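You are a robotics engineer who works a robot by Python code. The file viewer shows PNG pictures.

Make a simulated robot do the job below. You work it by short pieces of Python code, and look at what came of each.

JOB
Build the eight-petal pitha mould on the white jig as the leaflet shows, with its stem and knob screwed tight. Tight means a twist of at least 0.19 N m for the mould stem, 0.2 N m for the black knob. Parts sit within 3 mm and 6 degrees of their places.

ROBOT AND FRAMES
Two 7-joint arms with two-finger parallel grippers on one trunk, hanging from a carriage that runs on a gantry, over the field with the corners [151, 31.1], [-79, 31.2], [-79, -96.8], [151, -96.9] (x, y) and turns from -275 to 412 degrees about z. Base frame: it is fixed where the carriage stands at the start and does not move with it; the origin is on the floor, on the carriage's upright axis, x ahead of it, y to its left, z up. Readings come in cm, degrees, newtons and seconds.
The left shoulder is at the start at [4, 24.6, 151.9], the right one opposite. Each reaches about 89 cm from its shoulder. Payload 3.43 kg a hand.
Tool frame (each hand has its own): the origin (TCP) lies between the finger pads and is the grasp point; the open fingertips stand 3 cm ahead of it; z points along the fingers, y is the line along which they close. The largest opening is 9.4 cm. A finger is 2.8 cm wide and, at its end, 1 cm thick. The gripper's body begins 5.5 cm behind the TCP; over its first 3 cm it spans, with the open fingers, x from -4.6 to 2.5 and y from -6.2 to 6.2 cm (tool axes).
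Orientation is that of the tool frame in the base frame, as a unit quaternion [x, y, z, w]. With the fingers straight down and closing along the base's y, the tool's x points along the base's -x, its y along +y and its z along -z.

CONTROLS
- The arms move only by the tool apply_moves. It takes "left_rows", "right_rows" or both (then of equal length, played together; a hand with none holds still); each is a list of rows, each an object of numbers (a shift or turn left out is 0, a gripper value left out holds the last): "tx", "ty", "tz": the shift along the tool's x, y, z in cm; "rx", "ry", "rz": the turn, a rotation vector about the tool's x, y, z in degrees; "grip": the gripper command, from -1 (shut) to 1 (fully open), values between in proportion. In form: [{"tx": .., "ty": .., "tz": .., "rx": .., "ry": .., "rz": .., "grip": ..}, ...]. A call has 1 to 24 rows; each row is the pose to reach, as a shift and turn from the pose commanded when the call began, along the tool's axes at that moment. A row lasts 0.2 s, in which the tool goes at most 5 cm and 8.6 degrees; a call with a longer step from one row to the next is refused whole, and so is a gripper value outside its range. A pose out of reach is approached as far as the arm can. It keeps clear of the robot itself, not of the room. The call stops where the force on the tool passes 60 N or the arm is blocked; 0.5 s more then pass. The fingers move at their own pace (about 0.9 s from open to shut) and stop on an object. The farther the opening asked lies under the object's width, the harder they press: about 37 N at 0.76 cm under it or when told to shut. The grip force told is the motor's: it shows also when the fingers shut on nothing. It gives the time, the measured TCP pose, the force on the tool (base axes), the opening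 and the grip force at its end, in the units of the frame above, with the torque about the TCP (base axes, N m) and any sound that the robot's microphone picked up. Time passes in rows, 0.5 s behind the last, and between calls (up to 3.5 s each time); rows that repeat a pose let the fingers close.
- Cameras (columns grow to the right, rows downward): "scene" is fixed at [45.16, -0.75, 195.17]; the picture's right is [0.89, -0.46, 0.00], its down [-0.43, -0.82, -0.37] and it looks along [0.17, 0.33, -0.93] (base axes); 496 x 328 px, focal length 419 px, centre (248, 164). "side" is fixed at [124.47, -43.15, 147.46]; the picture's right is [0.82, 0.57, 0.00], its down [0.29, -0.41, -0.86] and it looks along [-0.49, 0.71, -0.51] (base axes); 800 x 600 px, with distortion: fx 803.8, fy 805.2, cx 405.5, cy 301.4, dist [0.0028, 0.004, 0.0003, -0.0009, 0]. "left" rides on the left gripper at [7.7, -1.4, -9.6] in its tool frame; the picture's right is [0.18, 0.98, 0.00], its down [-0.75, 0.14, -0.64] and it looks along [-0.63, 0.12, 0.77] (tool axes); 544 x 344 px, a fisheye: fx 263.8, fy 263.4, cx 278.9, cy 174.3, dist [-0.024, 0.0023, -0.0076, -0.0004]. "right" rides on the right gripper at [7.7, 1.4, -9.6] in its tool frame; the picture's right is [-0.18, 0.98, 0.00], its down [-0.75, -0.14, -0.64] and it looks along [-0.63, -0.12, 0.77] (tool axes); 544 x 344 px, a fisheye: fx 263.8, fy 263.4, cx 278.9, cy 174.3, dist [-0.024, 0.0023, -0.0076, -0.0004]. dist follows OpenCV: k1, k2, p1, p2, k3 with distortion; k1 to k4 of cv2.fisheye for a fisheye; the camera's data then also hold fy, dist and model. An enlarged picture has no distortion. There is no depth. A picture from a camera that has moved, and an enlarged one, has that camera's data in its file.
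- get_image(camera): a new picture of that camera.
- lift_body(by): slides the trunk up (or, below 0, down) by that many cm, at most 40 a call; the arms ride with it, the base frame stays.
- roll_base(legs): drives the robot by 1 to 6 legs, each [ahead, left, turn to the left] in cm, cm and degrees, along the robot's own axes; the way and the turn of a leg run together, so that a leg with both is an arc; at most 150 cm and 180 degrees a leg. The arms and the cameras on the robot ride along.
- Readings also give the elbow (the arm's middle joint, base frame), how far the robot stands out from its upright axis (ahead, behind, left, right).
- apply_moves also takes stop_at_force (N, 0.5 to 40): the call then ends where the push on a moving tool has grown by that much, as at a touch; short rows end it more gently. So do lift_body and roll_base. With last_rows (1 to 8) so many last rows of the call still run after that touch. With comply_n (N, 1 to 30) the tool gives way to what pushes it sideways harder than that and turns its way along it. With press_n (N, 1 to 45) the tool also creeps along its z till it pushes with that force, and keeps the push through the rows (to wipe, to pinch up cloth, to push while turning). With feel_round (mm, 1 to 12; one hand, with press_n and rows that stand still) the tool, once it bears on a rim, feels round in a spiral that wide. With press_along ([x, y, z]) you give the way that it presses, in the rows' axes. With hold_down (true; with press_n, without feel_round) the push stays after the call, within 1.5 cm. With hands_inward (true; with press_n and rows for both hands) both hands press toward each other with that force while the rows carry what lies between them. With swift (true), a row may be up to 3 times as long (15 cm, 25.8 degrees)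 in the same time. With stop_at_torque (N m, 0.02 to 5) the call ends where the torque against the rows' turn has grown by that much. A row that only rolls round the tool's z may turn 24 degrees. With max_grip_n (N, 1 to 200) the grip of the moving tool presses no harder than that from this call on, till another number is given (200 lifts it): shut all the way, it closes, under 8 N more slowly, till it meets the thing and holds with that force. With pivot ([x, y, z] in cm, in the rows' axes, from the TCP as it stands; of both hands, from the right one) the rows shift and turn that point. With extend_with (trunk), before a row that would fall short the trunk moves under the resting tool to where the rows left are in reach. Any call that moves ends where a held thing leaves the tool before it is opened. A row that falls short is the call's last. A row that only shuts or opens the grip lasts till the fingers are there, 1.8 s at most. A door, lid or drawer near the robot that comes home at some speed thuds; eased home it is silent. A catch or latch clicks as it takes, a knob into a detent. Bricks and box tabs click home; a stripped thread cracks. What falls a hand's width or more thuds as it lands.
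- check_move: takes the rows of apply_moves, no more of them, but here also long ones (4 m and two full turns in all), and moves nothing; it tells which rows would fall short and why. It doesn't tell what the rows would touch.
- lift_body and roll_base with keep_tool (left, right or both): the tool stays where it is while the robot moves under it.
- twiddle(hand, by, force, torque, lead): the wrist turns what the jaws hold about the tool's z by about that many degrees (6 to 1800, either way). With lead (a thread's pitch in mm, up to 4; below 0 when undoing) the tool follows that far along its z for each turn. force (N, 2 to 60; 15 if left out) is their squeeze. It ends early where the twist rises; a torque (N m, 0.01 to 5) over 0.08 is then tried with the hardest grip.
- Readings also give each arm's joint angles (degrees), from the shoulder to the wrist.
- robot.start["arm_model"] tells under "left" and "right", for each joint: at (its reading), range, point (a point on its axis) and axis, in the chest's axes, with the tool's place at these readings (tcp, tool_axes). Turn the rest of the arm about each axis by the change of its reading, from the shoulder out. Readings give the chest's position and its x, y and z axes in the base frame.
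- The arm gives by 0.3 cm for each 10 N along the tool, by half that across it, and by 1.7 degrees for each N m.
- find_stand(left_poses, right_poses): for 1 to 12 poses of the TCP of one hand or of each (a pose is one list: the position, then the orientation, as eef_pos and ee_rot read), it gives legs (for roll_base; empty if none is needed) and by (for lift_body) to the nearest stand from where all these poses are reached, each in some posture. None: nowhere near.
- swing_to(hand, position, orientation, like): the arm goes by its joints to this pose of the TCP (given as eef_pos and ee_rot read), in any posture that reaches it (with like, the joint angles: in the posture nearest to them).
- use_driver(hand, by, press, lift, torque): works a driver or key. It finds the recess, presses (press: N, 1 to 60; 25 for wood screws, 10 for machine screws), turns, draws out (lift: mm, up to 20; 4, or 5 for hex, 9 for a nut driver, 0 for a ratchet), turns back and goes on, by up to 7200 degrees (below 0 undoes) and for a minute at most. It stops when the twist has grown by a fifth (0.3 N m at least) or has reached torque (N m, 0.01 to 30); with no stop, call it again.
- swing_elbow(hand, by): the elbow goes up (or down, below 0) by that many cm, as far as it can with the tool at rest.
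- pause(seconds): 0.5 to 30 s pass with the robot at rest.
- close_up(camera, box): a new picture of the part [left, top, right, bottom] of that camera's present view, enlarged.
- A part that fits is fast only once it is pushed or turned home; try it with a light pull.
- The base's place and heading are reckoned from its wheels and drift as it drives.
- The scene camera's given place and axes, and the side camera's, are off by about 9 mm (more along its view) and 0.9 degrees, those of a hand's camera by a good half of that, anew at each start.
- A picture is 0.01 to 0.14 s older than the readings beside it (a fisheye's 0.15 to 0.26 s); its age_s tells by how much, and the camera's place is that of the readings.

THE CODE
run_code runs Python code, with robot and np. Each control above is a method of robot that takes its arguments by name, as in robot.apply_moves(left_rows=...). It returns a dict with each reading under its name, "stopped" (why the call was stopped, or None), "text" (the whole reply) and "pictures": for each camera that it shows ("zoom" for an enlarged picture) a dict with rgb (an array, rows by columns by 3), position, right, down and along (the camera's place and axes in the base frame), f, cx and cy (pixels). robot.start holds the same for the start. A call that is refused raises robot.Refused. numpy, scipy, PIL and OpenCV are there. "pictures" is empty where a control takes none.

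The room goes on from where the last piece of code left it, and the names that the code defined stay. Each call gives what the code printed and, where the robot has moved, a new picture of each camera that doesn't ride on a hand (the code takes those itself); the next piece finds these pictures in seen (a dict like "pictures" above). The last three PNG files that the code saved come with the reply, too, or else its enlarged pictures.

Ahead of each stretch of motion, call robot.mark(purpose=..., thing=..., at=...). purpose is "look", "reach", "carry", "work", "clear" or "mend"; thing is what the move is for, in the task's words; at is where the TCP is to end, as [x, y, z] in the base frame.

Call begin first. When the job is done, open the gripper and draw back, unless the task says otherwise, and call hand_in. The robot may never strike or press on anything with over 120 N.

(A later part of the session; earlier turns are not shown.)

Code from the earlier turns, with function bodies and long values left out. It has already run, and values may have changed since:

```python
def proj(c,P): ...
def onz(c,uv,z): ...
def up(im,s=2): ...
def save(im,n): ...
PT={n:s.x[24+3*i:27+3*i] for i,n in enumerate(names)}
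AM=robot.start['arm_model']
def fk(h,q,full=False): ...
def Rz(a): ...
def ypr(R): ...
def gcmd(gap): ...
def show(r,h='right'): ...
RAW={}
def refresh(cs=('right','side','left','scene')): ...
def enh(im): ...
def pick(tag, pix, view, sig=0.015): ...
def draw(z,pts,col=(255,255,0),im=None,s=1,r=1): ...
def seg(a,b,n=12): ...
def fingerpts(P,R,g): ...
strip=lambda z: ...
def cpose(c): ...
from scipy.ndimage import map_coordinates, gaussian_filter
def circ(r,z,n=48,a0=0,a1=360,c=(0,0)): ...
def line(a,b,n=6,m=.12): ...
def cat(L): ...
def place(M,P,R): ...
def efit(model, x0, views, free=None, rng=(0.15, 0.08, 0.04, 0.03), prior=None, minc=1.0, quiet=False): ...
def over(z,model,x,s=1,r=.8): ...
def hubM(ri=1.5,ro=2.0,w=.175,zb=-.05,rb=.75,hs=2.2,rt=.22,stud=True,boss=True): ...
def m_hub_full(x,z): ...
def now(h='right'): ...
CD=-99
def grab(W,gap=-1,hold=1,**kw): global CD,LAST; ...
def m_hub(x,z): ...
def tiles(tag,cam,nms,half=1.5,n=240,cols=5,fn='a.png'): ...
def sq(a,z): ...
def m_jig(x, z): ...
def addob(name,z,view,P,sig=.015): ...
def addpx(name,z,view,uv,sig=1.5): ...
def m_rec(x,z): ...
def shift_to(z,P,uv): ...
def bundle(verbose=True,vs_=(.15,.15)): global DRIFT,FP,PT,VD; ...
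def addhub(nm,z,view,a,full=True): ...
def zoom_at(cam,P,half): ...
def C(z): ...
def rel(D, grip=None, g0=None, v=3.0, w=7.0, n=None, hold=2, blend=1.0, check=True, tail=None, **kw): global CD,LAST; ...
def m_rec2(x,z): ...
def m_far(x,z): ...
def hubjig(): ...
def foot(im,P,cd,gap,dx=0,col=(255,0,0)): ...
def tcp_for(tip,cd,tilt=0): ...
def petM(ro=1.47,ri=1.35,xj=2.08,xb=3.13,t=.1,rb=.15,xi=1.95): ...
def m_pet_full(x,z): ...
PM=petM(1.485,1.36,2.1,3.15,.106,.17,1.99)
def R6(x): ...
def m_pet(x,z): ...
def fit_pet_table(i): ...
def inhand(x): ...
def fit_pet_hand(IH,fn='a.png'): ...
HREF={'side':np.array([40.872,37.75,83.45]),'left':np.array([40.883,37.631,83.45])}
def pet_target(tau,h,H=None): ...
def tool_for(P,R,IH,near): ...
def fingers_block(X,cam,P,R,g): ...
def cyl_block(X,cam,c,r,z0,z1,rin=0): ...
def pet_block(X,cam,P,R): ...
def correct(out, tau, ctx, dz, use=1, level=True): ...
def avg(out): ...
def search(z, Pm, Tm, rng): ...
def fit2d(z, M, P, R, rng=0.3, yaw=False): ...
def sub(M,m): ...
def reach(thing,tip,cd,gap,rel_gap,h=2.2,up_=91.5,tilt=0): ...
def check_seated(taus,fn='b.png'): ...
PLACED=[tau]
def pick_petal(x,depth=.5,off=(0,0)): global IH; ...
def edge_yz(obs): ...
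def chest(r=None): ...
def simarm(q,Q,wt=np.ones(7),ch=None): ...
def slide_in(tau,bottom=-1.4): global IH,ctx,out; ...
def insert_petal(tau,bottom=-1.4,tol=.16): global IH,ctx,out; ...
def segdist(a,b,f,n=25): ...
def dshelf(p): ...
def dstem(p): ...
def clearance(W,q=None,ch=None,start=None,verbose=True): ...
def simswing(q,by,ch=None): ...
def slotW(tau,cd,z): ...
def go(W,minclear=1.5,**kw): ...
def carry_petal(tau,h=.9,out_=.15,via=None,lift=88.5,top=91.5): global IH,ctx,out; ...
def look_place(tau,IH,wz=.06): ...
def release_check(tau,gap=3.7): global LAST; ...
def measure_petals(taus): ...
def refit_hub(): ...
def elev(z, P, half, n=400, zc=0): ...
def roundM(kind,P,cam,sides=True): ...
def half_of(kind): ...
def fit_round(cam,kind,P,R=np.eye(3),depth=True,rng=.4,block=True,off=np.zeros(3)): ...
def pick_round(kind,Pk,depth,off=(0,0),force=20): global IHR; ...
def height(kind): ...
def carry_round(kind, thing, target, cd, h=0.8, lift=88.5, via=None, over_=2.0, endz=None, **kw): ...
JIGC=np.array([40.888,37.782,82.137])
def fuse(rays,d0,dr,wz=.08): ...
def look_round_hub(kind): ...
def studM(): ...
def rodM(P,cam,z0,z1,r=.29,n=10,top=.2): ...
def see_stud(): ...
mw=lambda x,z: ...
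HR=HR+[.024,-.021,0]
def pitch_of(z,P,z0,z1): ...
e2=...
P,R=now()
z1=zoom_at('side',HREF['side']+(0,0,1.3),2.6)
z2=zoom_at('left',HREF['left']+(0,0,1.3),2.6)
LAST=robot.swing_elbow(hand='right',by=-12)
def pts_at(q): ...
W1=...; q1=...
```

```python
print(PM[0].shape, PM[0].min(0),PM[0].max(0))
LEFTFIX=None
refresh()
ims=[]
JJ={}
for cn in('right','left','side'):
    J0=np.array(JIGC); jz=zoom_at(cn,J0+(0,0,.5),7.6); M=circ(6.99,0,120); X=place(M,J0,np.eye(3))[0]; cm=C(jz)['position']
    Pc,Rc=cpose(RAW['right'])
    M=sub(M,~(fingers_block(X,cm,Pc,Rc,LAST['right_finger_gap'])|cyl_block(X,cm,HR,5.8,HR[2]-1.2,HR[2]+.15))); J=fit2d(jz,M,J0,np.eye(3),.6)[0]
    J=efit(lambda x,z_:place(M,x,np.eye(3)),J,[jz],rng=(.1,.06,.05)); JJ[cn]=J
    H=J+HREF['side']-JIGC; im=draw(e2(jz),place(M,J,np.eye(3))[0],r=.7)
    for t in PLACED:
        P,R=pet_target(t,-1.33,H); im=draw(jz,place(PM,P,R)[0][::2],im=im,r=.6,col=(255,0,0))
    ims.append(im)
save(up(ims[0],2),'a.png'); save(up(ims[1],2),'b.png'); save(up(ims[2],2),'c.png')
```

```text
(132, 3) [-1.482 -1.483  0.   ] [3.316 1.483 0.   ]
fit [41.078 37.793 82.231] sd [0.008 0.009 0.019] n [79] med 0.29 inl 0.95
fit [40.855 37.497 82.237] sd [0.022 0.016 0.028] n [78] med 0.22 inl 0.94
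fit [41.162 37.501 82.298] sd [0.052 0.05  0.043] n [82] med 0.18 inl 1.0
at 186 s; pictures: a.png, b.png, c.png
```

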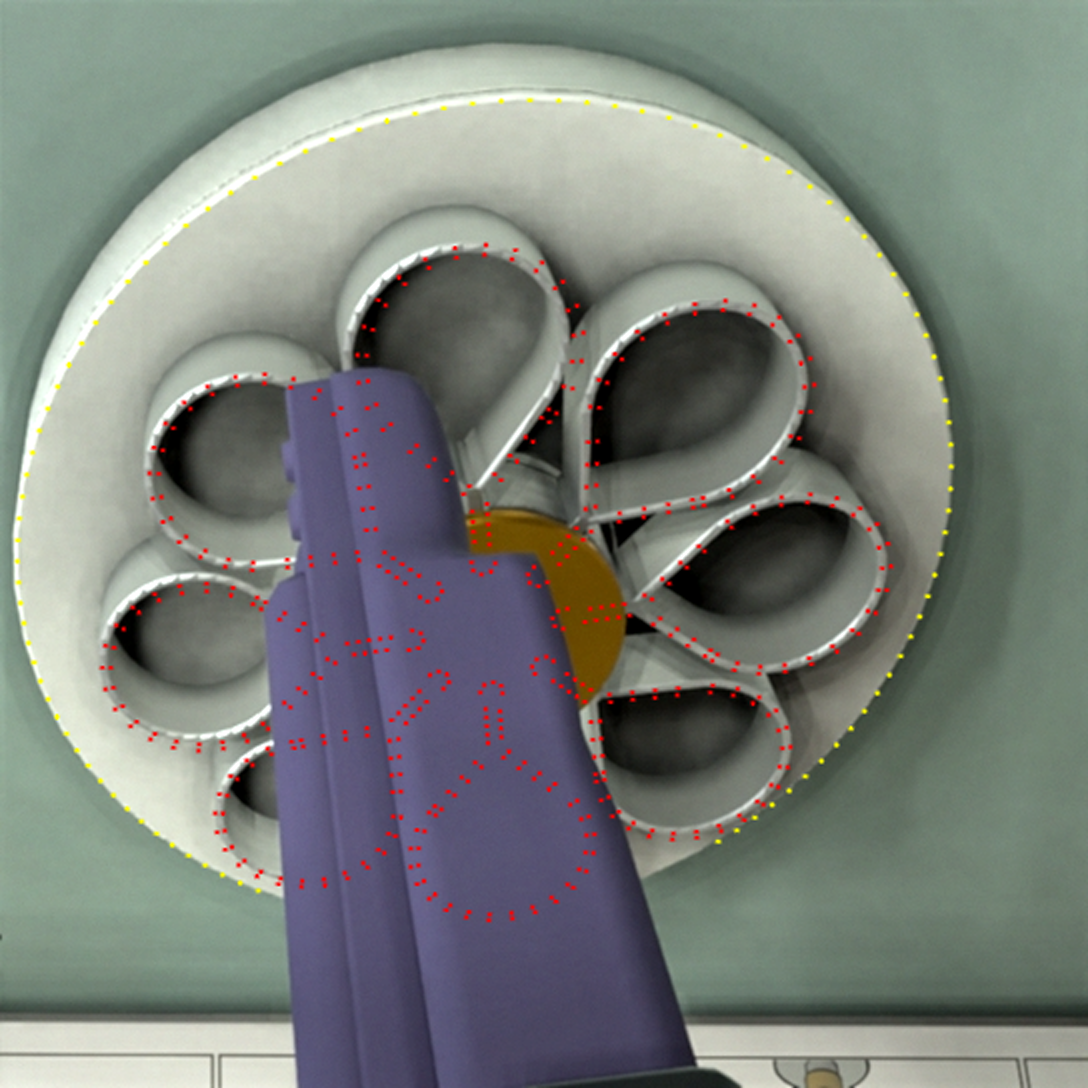

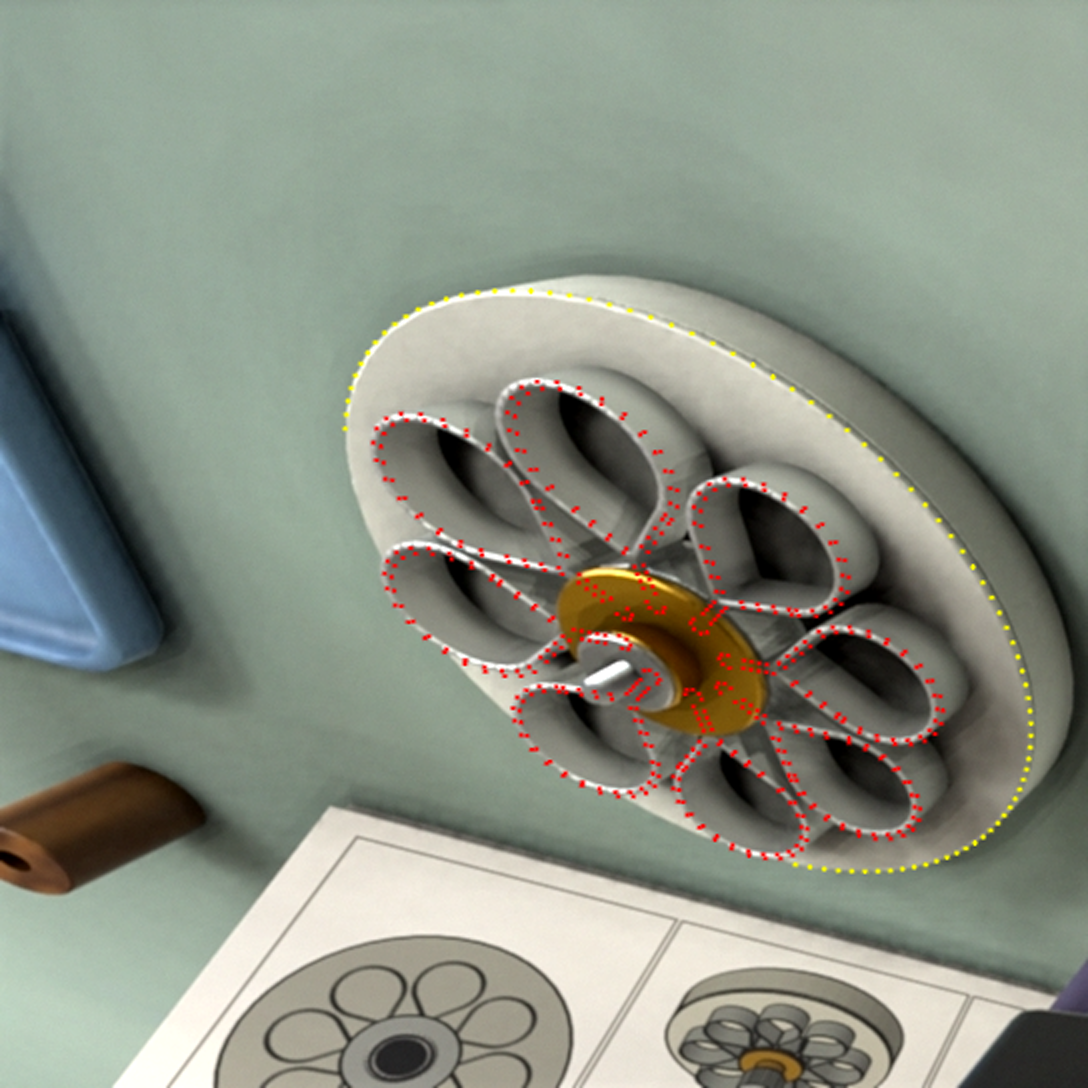

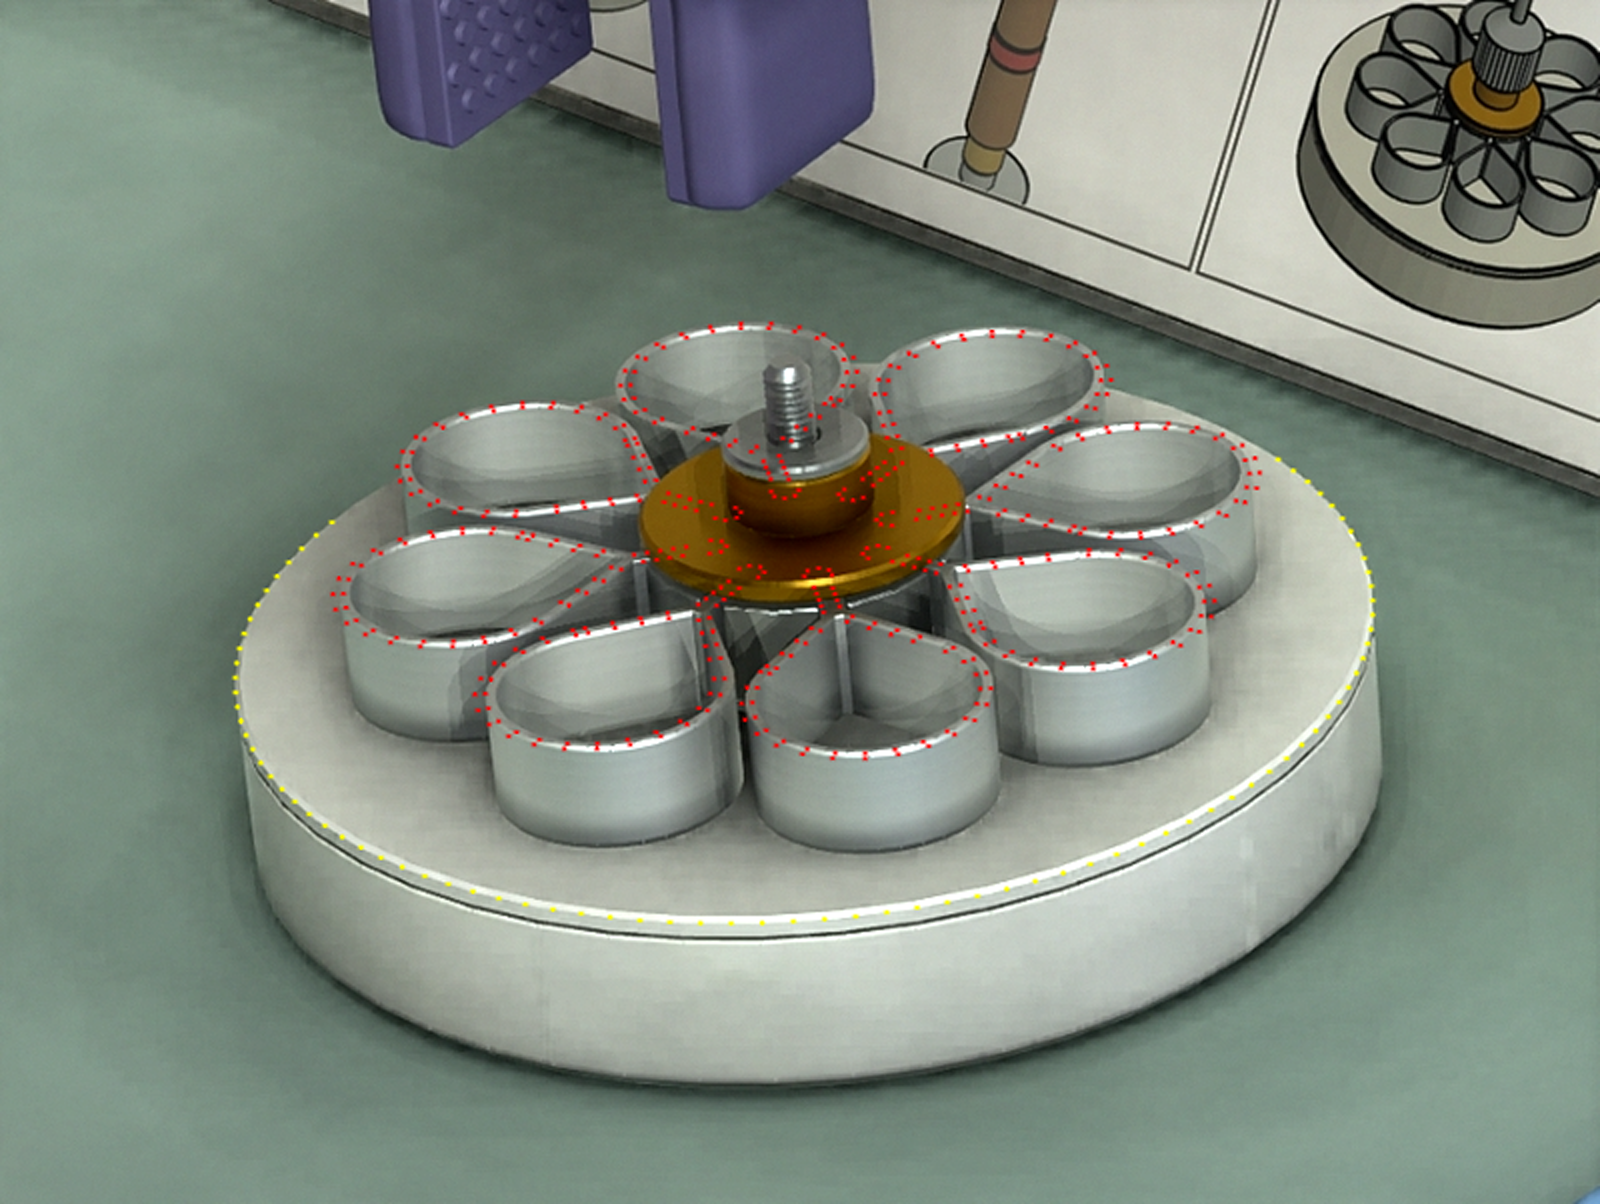

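```python
LEFTFIX={k:np.array(RAW['left'][k],float) for k in('position','right','down','along')}; VD['BL']=np.zeros(6)
HREF['left']=JJ['left']+(np.array([40.88,37.828,83.45])-JIGC)
print(see_stud())
cp,cR=chest(); q=LAST['right_joint angles']; p,a,pts,axs=fk('right',q,True); pts=pts@cR.T+cp; axs=axs@cR.T
print(pts.round(1),axs.round(2))
def ring(c,ax,r,n=48):
    u=np.cross(ax,[0.3,0.1,1]); u/=np.linalg.norm(u); v=np.cross(ax,u); t=np.linspace(0,2*np.pi,n,endpoint=False)
    return c+r*(np.cos(t)[:,None]*u+np.sin(t)[:,None]*v)
ims=[]
for cn in('side','scene'):
    z=zoom_at(cn,pts[5]+(0,0,-1),15); im=enh(z['rgb']).copy()
    im=draw(z,pts[5]+np.arange(-8,8.1,1)[:,None]*axs[5],im=im,r=1.5,col=(255,0,0))
    im=draw(z,pts[5:6],im=im,r=3,col=(255,0,0))
    for s_,col in((4,(255,255,0)),(-4,(0,255,255))): im=draw(z,ring(pts[5]+s_*axs[5],axs[5],4.),im=im,r=1,col=col)
    ims.append(im)
save(ims[0],'a.png'); save(up(ims[1],2),'b.png')
```

```text
side [ 0.067 -0.057 -0.163] 1.32
left [0.022 0.008 0.025] 3.1
[ 0.072 -0.015 -0.057]
[[ 70.9   2.1 148.8]
 [ 78.    3.5 148.8]
 [ 77.8  10.8 141.9]
 [ 74.3  28.2 125.8]
 [ 47.3  36.3 121.3]
 [ 45.8  31.1 115.7]
 [ 45.8  31.1 110.2]] [[ 0.98  0.19  0.  ]
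 [ 0.13 -0.68 -0.72]
 [-0.02  0.72 -0.69]
 [ 0.09  0.69  0.72]
 [ 0.21  0.7  -0.69]
 [-0.96  0.29  0.  ]
 [-0.    0.   -1.  ]]
at 186 s; pictures: a.png, b.png
```

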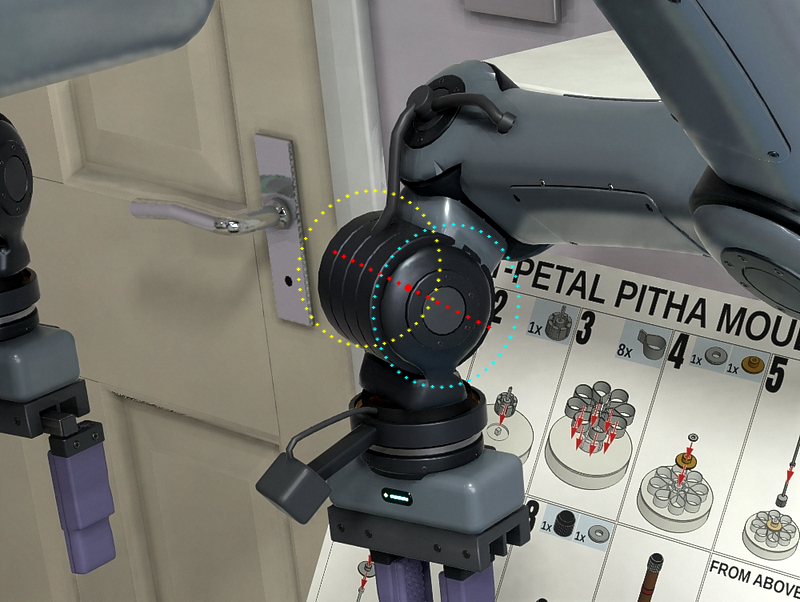

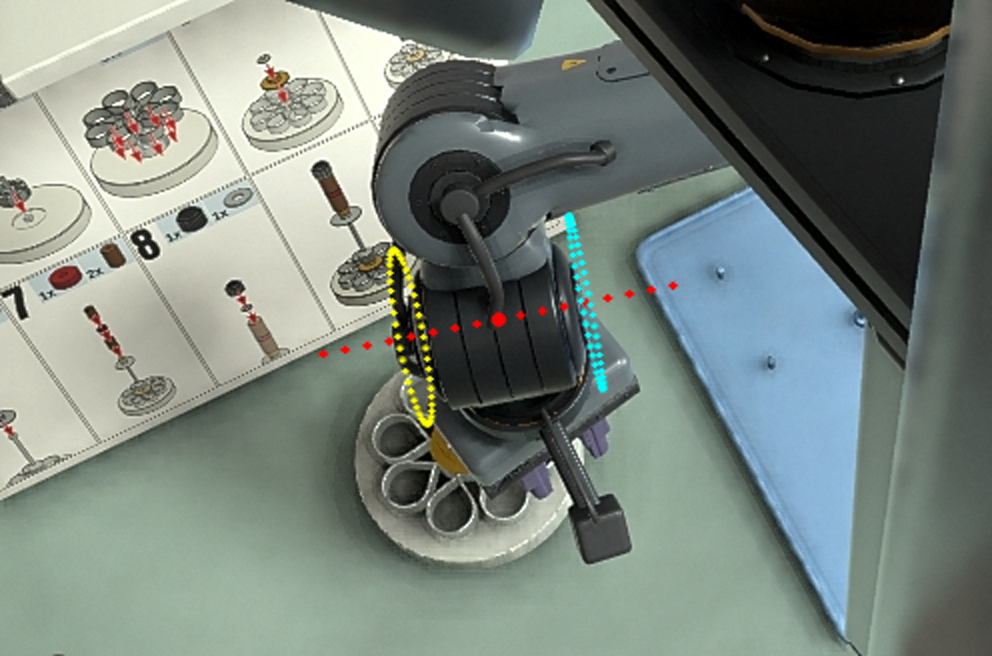

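```python
HREF['left']=HREF['left']+[0.022,0.008,0.025]
S0=PT['stem']+[0.05,0.0,0.1]
W=[[70,32,104,-28],[89,37.5,107.2,15],[S0[0],S0[1],106.8,20],[S0[0],S0[1],101.3,20]]
q1=clearance(W)
robot.mark(purpose='reach',thing='mould stem',at=[float(S0[0]),float(S0[1]),99.6])
r=go(W,minclear=1.0,grip=gcmd(3.2),blend=2.5)
refresh()
save(RAW['right']['rgb'],'a.png'); save(enh(zoom_at('side',S0-(0,0,2),6)['rgb']),'b.png'); save(enh(zoom_at('right',S0-(0,0,3),4.5)['rgb']),'c.png')
```

```text
shelf clear by 1.4 j6 at [ 94.  41. 101.]; stem clear by 3.0 flange at [ 94.  41. 101.]; end q [ 53.  73. -82.  94. -63. -12.   9.] elbow [107.  20. 141.]
forecast clear [1.4 3. ] q [ 53.  73. -82.  94. -63. -12.   9.]
t 189.9 P [ 93.64  41.1  101.38] ypr [19.92  0.11 -0.02] F [-0.1, -0.3, 0.3] T [-0.02, 0.01, -0.02] gap 3.25 gf 0.0 q [75.6, 71.9, -111.0, 96.0, -55.9, -8.0, 13.4] stopped: None
elbow [106.48, 21.24, 144.4] ["right joints allow a turn about the tool's z of: [160.0, -190.0]"]
at 190 s; pictures: scene, side, a.png, b.png, c.png
```

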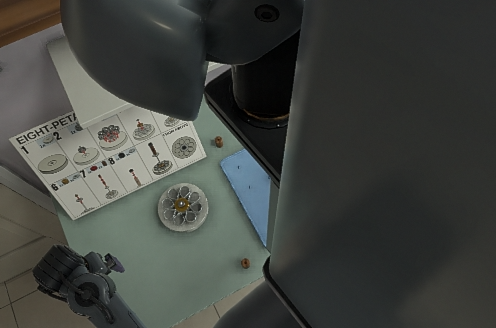

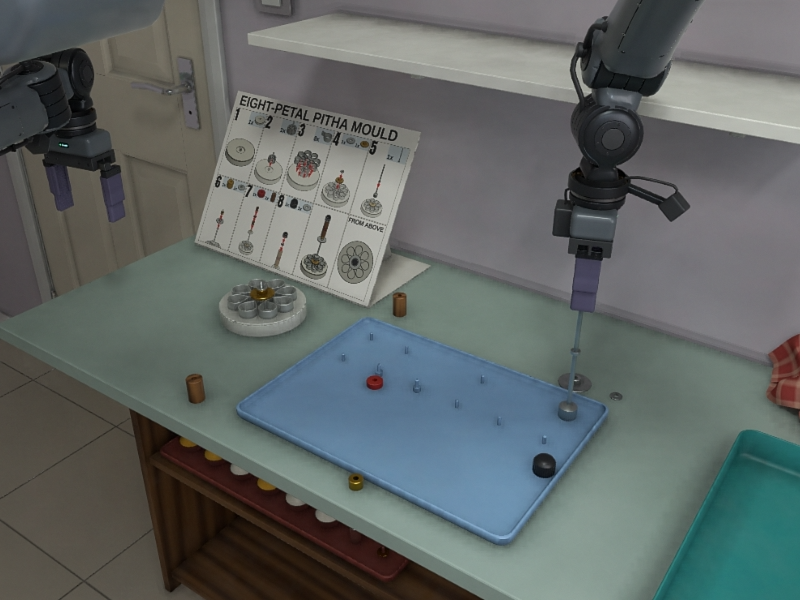

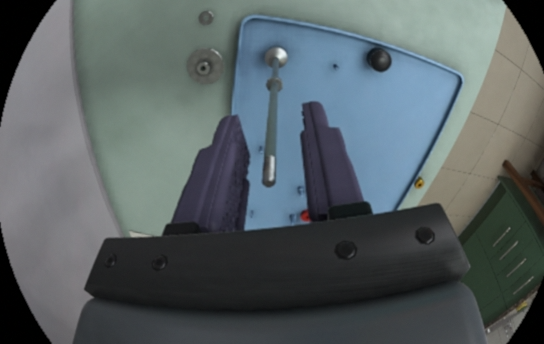

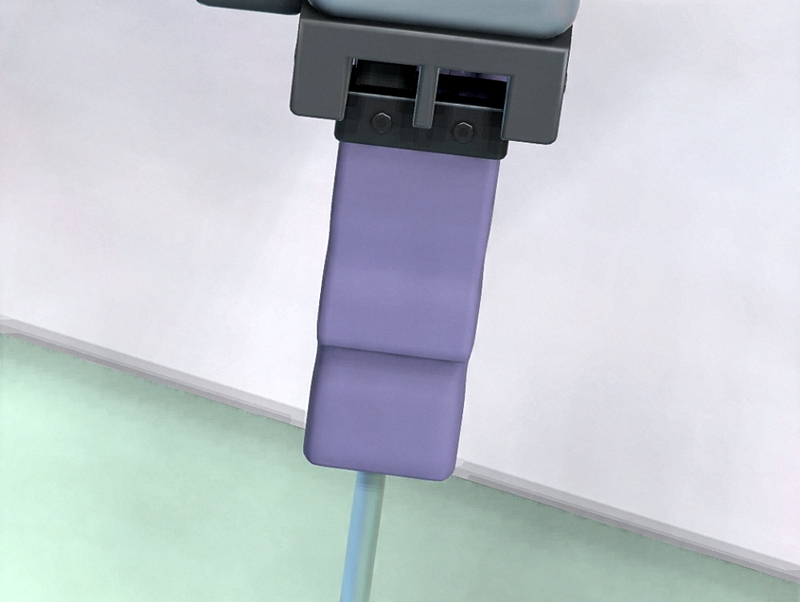

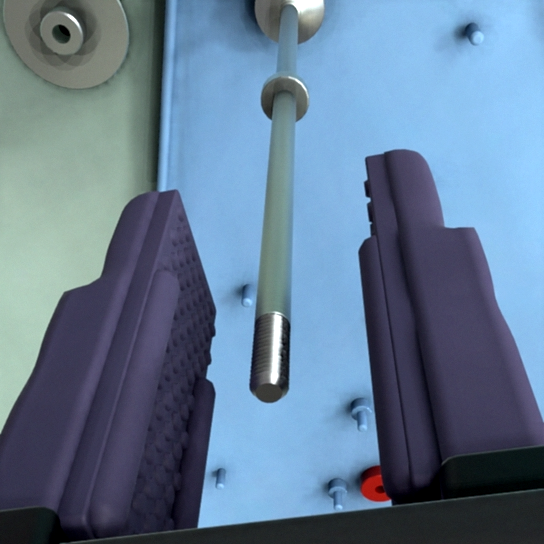

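```python
def stemM(P,cam,zr=(-0.4,-10.5),top=.2,nut=False):
    # P: rod top centre; silhouettes of the rod, in the stem's frame (z up)
    return rodM(P,cam,zr[0],zr[1],r=.3,n=24,top=top)
Pc,Rc=cpose(RAW['right']); print(Pc,ypr(Rc))
z=zoom_at('right',S0-(0,0,3),4.5); cm=C(z)['position']
M=stemM(S0,cm); P1,d,_,sc=fit2d(z,M,S0,np.eye(3),.5); print(P1,d,sc)
x=efit(lambda x,z_:place(M,x,np.eye(3)),P1,[z],rng=(.06,.04,.03)); print('in tool',Rc.T@(x-Pc))
P1z=onz(C(z),proj(C(z),P1)[0],102.6); print('at known height',Rc.T@(P1z-Pc))
save(draw(e2(z),place(M,x,np.eye(3))[0],r=.7),'a.png')
zs=zoom_at('side',Pc-(0,0,4),4); cs=C(zs)
# finger's outer face edges near the tip, and the rod below it
def lat(zs,P,e,half,n=400):
    t=np.linspace(-half,half,n); uv=proj(C(zs),P+t[:,None]*e); im=gaussian_filter(zs['rgb'].astype(float),(1,1,0))
    pr=np.stack([map_coordinates(im[...,j],[uv[:,1],uv[:,0]],order=1) for j in range(3)],-1); g=np.linalg.norm(np.gradient(pr,axis=0),axis=1); return t,g
from scipy.signal import find_peaks
ex=Rc[:,0]; near=Rc[:,1]*np.sign(Rc[:,1]@(cs['position']-Pc))
for zz in(1.5,2.,2.5):
    t,g=lat(zs,Pc+Rc[:,2]*zz+near*2.1,ex,2.2); k=find_peaks(g,height=g.max()*.3)[0]; print('finger',zz,t[k].round(2))
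for zz in(5,6,7):
    t,g=lat(zs,Pc+Rc[:,2]*zz,ex,1.2); k=find_peaks(g,height=g.max()*.3)[0]; print('rod',zz,t[k].round(2))
save(enh(zs['rgb']),'b.png')
```

```text
[ 93.788  41.08  101.308] [19.908  0.159 -0.031]
[ 93.732  41.224 102.537] [-0.523 -0.051 -0.851] 2.6964998979825645
fit [ 93.484  41.199 102.26 ] sd [0.076 0.008 0.085] n [65] med 0.24 inl 1.0
in tool [-0.242 -0.215 -0.952]
at known height [ 0.054 -0.139 -1.292]
finger 1.5 [-1.52  1.43]
finger 2.0 [-1.52  1.43]
finger 2.5 [-1.52  1.43]
rod 5 [-0.45 -0.3   0.13]
rod 6 [-0.46 -0.02  0.13]
rod 7 [-0.45  0.14]
at 190 s; pictures: a.png, b.png
```

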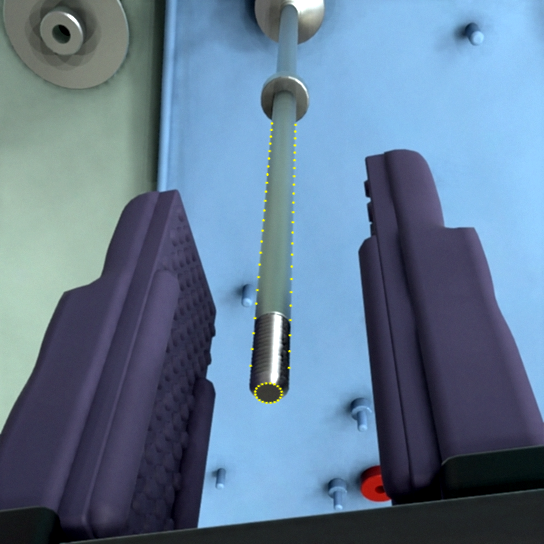

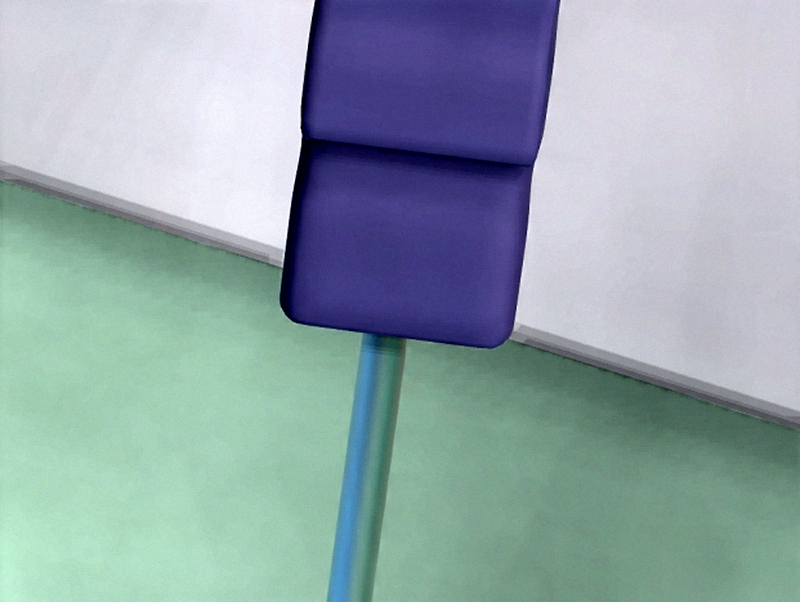

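```python
d=Rc@[-0.115,-0.18,0]+[0,0,-1.75]
r=rel([d],v=1.2,hold=1,tail=-1,max_grip_n=200)
refresh(('right','side'))
def rod_in_hand(zt=-2.85,save_='a.png'):
    Pc,Rc=cpose(RAW['right']); o={}
    zs=zoom_at('side',Pc-(0,0,4),4); cs=C(zs); ex=Rc[:,0]; near=Rc[:,1]*np.sign(Rc[:,1]@(cs['position']-Pc))
    for zz in(1.5,2.5):
        t,g=lat(zs,Pc+Rc[:,2]*zz+near*.8,ex,2.2); k=find_peaks(g,height=g.max()*.3)[0]; print('finger',zz,t[k].round(2))
    for zz in(5,6,7):
        t,g=lat(zs,Pc+Rc[:,2]*zz,ex,1.2); k=find_peaks(g,height=g.max()*.3)[0]; print('rod',zz,t[k].round(2))
rod_in_hand()
Pc,Rc=cpose(RAW['right']); print(Pc,ypr(Rc))
save(enh(zoom_at('right',Pc+Rc@[0,0,1],5)['rgb']),'a.png'); save(enh(zoom_at('side',PT['nut'],3)['rgb']),'b.png')
```

```text
t 191.9 P [93.42 41.16 99.65] ypr [19.92  0.11 -0.02] F [0.2, 0.5, -0.2] T [-0.03, 0.0, 0.0] gap 0.55 gf 37.1 q [73.4, 70.1, -111.3, 93.8, -53.5, -8.0, 13.0] stopped: None
["right joints allow a turn about the tool's z of: [160.0, -190.0]"]
finger 1.5 [-1.47  1.46]
finger 2.5 [-1.48]
rod 5 [-0.26 -0.09  0.32]
rod 6 [-0.26  0.17  0.33]
rod 7 [-0.26  0.18  0.32]
[93.546 41.173 99.717] [19.876  0.174  0.018]
at 192 s; pictures: scene, side, a.png, b.png
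```

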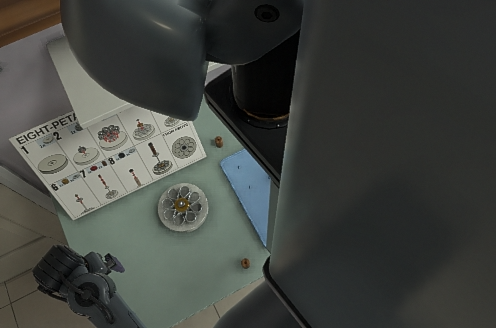

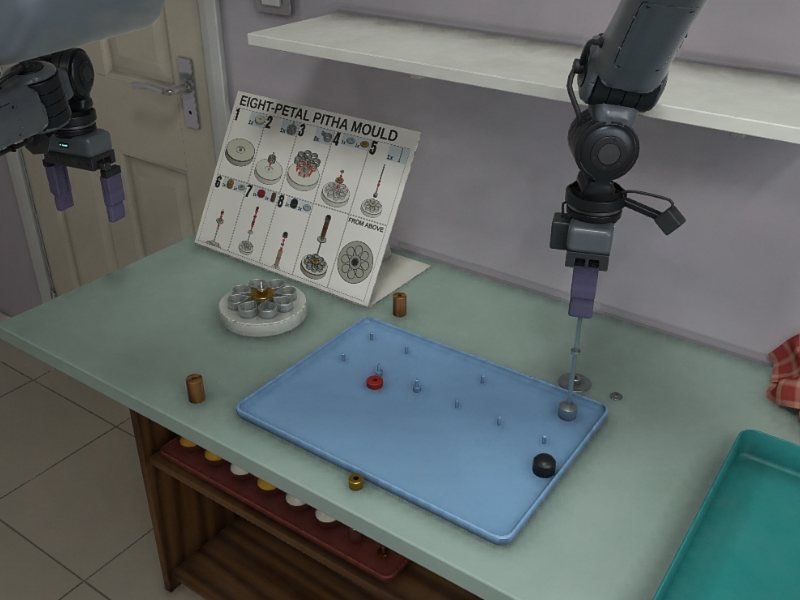

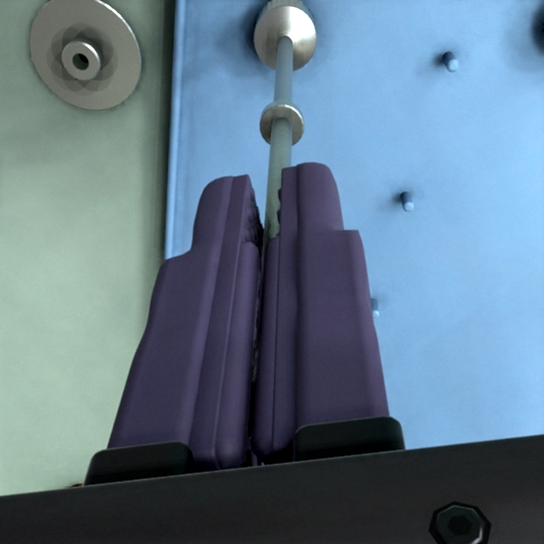

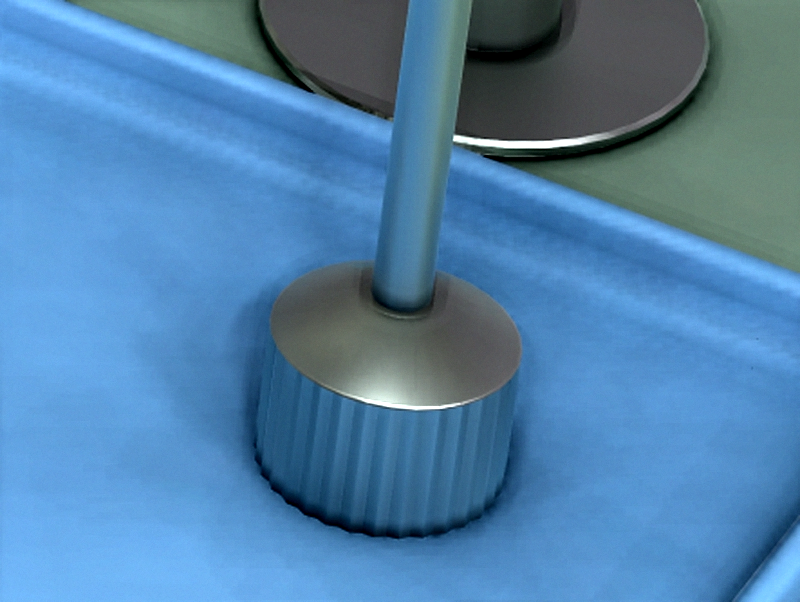

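```python
STEM_ON_TRAY=None
P,R=now(); LN=P[2]-80.37; print(P,LN)
T=HR+[0,0,2.435+0.8+LN]; print(T)
W=[[P[0],P[1],103.7,22],[84,35,107,50],[52,34,107.6,140],[T[0]+.6,T[1]-.2,107.6,160],[*T,160]]
q1=clearance(W); print(pts_at(q1)[3:])
robot.mark(purpose='carry',thing='mould stem',at=[float(T[0]),float(T[1]),float(T[2]-1)])
r=go(W,minclear=1.0,blend=2.5)
if r is not None:
    refresh()
    Nb=HREF['side']+(0,0,3.2)
    save(enh(zoom_at('side',Nb,2.8)['rgb']),'a.png'); save(enh(zoom_at('left',HREF['left']+(0,0,3.2),2.8)['rgb']),'b.png'); save(enh(zoom_at('right',HR+(0,0,3.2),4)['rgb']),'c.png')
```

```text
[93.509 41.169 99.697] 19.327063618776748
[ 41.088  37.798 106.112]
shelf clear by 1.4 j6 at [ 94.  41. 102.]; stem clear by 3.2 flange at [ 41.  38. 106.]; end q [  84.   -3. -112.   75.  -68.   -1.  -70.] elbow [ 67.  35. 144.]
[[ 67.3  35.1 143.8]
 [ 41.1  37.9 133. ]
 [ 41.1  37.8 125.2]
 [ 41.1  37.8 119.7]]
forecast clear [ 1.4 99. ] q [  84.   -3. -112.   75.  -68.   -1.  -70.]
t 196.8 P [ 41.13  37.79 106.14] ypr [-200.15    0.09    0.13] F [0.1, 0.6, -1.1] T [0.01, 0.03, 0.0] gap 0.55 gf 37.1 q [82.0, -2.9, -110.7, 74.8, -68.3, -2.5, -70.4] stopped: None
elbow [67.3, 34.97, 143.14] ["right joints allow a turn about the tool's z of: [250.0, -130.0]"]
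at 197 s; pictures: scene, side, a.png, b.png, c.png
```

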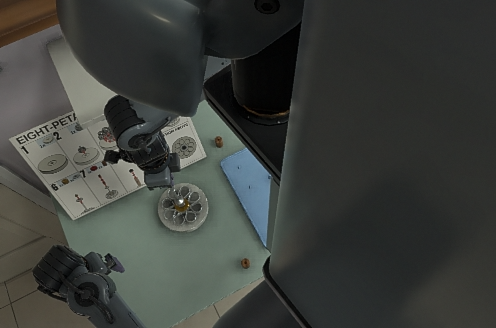

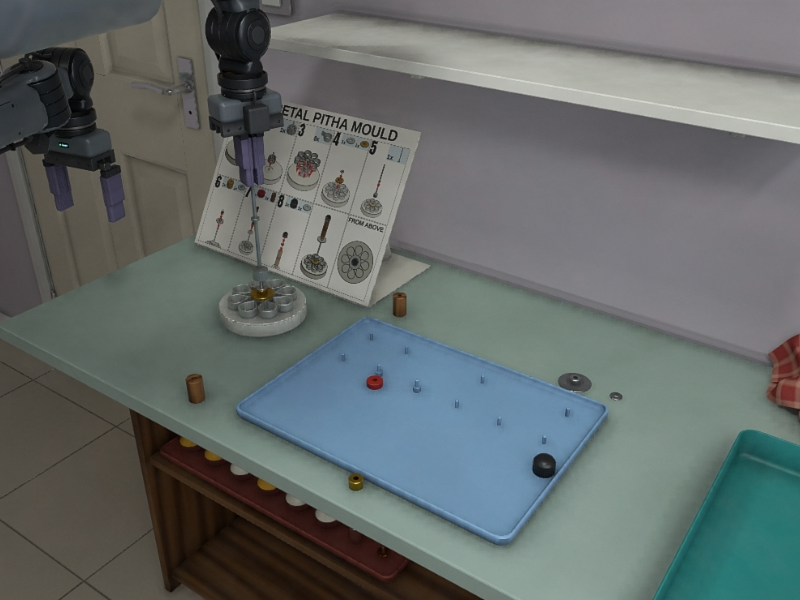

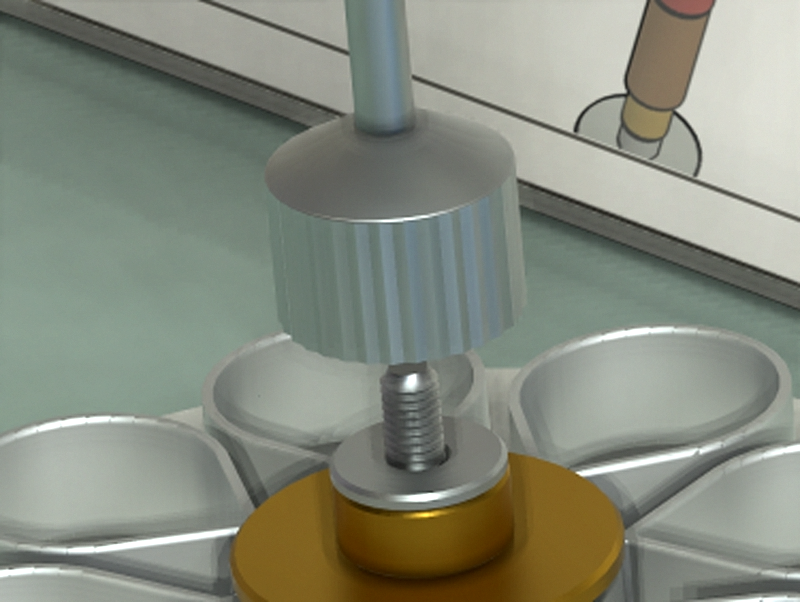

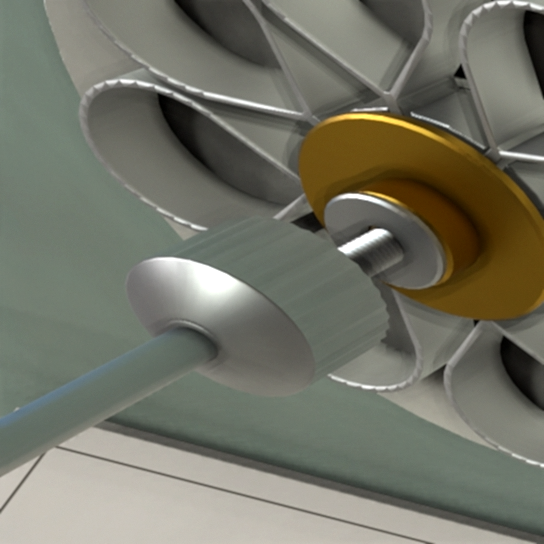

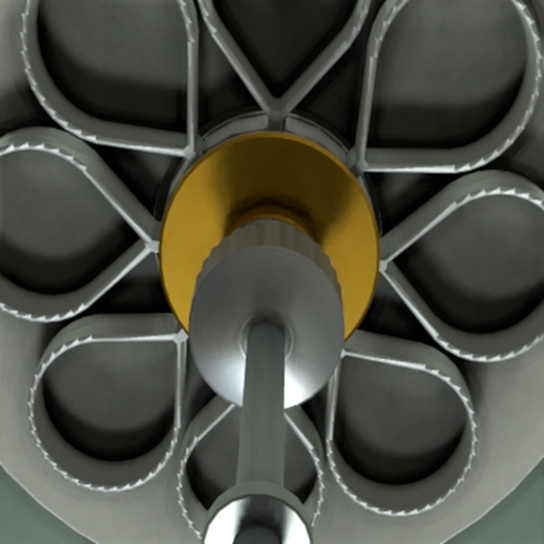

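```python
def nutM(P,cam):
    # P: centre of the nut's underside
    a=np.degrees(np.arctan2(*(cam-np.array(P))[1::-1])); L=[circ(1.25,1.64,48),circ(1.24,0,24,a-70,a+70)]
    for s_ in(1,-1):
        L.append(line(Rz(a+s_*89)@[1.25,0,.1],Rz(a+s_*89)@[1.25,0,1.55],8)); L.append(line(Rz(a+s_*89)@[.3,0,2.4],Rz(a+s_*89)@[.3,0,3.8],10))
    return cat(L)
def look_nut(h,stud=True):
    refresh(('side','left','right')); rays=[]; ims=[]; lats=[]
    for cn in('side','left'):
        T=HREF[cn]+[0,0,2.435]; z=zoom_at(cn,T+[0,0,h/2+.9],2.9); cm=C(z)['position']; M=nutM(T+[0,0,h],cm)
        N,d,_,sc=fit2d(z,M,T+[0,0,h],np.eye(3),.3); im=draw(e2(z),place(M,N,np.eye(3))[0],r=.7)
        e=np.cross(d,[0,0,1]); e/=np.linalg.norm(e); ls=[]
        for zz in(-.55,-.7,-.85):
            t,g=lat(z,T+[0,0,zz],e,.5); a=t[g[:120].argmax()]; b=t[280+g[280:].argmax()]; ls.append((round(a,2),round(b,2)))
        Ms=rodM(T,cm,-.5,-.9,top=0); im=draw(z,place(Ms,T,np.eye(3))[0],im=im,r=.7,col=(255,0,0))
        print(cn,'nut-stud',N-T,'lateral',round(e@(N-T),3),'e',e.round(2),'score',round(sc,2),'stud edges',ls)
        rays.append((N-T,d,.02)); ims.append(im[29:573,128:672] if cn=='side' else im)
    save(np.hstack(ims),'a.png'); r=fuse(rays,np.array([0,0,h]),np.array([0,0,1.]),.3); print('fused',r); return r
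dn=look_nut(.8)
Pc,Rc=cpose(RAW['right']); print(Pc,ypr(Rc))
# hand camera: nut against the cap
z=zoom_at('right',HR+(0,0,3.2),3.2); cm=C(z)['position']; N0=HR+[0,0,2.435]+dn
M=circ(1.25,1.64,48); N,d,_,sc=fit2d(z,M,N0,np.eye(3),.4); im=draw(e2(z),place(M,N,np.eye(3))[0],r=.7); N=onz(C(z),proj(C(z),N+[0,0,1.64])[0],N0[2]+1.64)-[0,0,1.64]
print('nut in tool',Rc.T@(N-Pc),'N',N,sc); save(im,'b.png')
```

```text
side nut-stud [ 0.044 -0.042  0.681] lateral 0.001 e [ 0.7   0.72 -0.  ] score 1.5 stud edges [(np.float64(-0.29), np.float64(0.26)), (np.float64(-0.31), np.float64(0.29)), (np.float64(-0.25), np.float64(0.3))]
left nut-stud [ 0.015 -0.041  0.777] lateral 0.04 e [ 0.69 -0.72  0.  ] score 1.69 stud edges [(np.float64(-0.3), np.float64(0.28)), (np.float64(-0.31), np.float64(0.28)), (np.float64(-0.31), np.float64(0.28))]
fused [ 0.052 -0.023  0.709]
[ 41.253  37.677 105.888] [-200.215    0.031    0.101]
nut in tool [ 0.03   0.015 19.195] N [41.209 37.673 86.694] 1.9373119593821542
at 197 s; pictures: a.png, b.png
```

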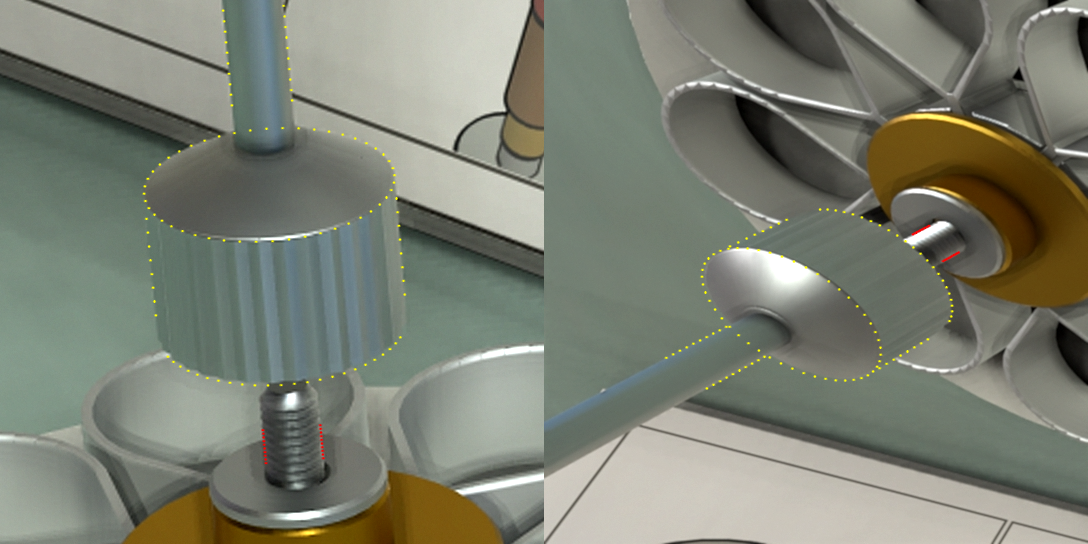

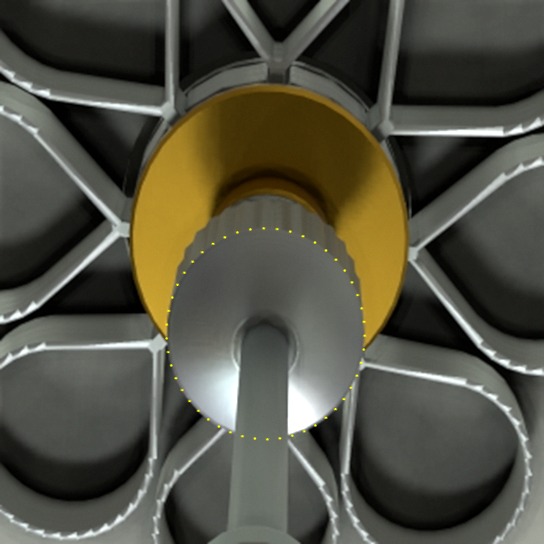

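```python
P0,R0=now()
r=rel([[-.035,.036,-.35],[-.035,.036,-1.35]],v=.3,hold=0,blend=.2,stop_at_force=3.)
P1,R1=now(); print(P1-P0)
dn=look_nut(.71+(P1-P0)[2])
```

```text
t 198.5 P [ 41.    37.99 105.28] ypr [-200.28   -0.02    0.11] F [0.3, 0.0, 1.5] T [0.0, -0.06, 0.04] gap 0.55 gf 37.0 q [81.3, -3.4, -111.2, 73.4, -67.7, -2.5, -71.2] stopped: stopped in row 6 (right hand): the force on the tool changed by as much as was asked; the commanded pose now lies on the row's line, as far along as the tool got
["right joints allow a turn about the tool's z of: [250.0, -120.0]", "stopped in row 6 (right hand): the force on the tool changed by as much as was asked; the commanded pose now lies on the row's line, as far along as the tool got"]
[-0.142  0.264 -0.631]
side nut-stud [0.081 0.063 0.052] lateral 0.101 e [ 0.7   0.72 -0.  ] score 1.63 stud edges [(np.float64(-0.3), np.float64(0.23)), (np.float64(-0.28), np.float64(0.29)), (np.float64(-0.43), np.float64(0.3))]
left nut-stud [-0.085  0.132  0.117] lateral -0.154 e [ 0.69 -0.72  0.  ] score 1.36 stud edges [(np.float64(-0.3), np.float64(0.33)), (np.float64(-0.29), np.float64(0.48)), (np.float64(-0.4), np.float64(0.29))]
fused [-0.012  0.182  0.007]
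at 199 s; pictures: scene, side, a.png
```

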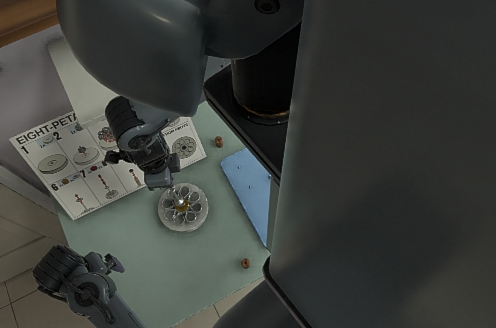

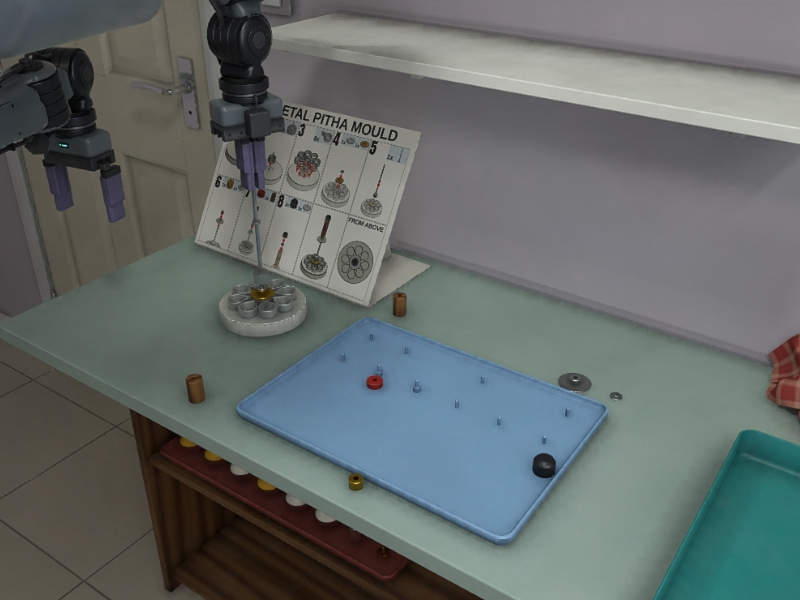

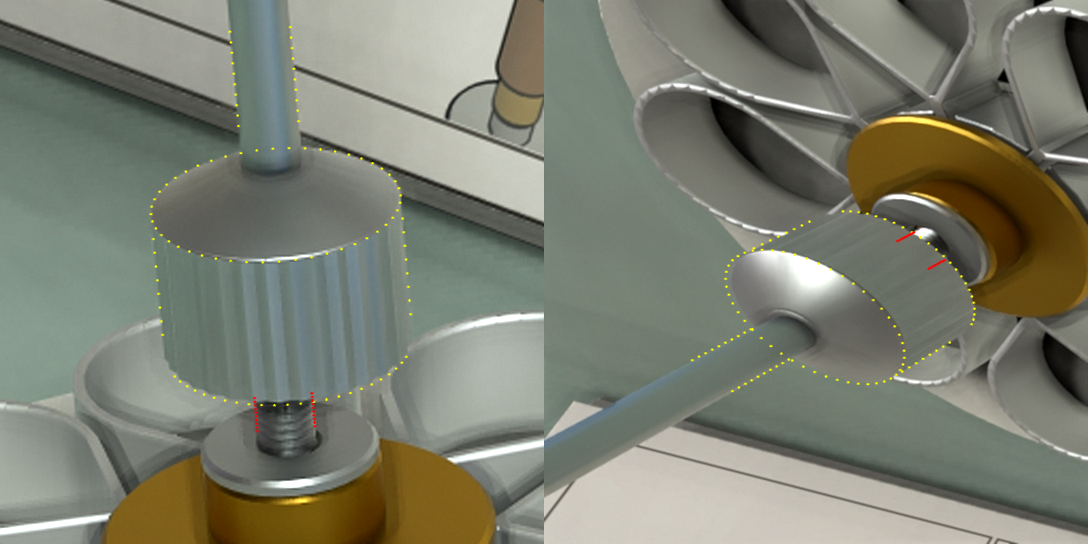

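```python
P0,R0=now()
r=rel([[0.01,-.17,.1]],v=.15,hold=2,blend=.2)
P1,R1=now(); print(P1-P0)
dn=look_nut(.05)
```

```text
t 199.8 P [ 40.8   37.71 105.41] ypr [-200.28    0.09    0.13] F [0.1, 0.2, -1.9] T [-0.02, 0.0, -0.02] gap 0.55 gf 36.5 q [81.4, -3.4, -111.1, 73.9, -67.9, -2.7, -70.7] stopped: None
["right joints allow a turn about the tool's z of: [250.0, -120.0]"]
[-0.177 -0.267  0.097]
side nut-stud [-0.119 -0.063  0.13 ] lateral -0.128 e [ 0.7   0.72 -0.  ] score 1.66 stud edges [(np.float64(-0.3), np.float64(0.25)), (np.float64(-0.49), np.float64(0.3)), (np.float64(-0.25), np.float64(0.3))]
left nut-stud [-0.029  0.036  0.055] lateral -0.046 e [ 0.69 -0.72  0.  ] score 1.42 stud edges [(np.float64(-0.36), np.float64(0.22)), (np.float64(-0.46), np.float64(0.22)), (np.float64(-0.42), np.float64(0.35))]
fused [-0.116 -0.054  0.14 ]
at 200 s; pictures: scene, side, a.png
```

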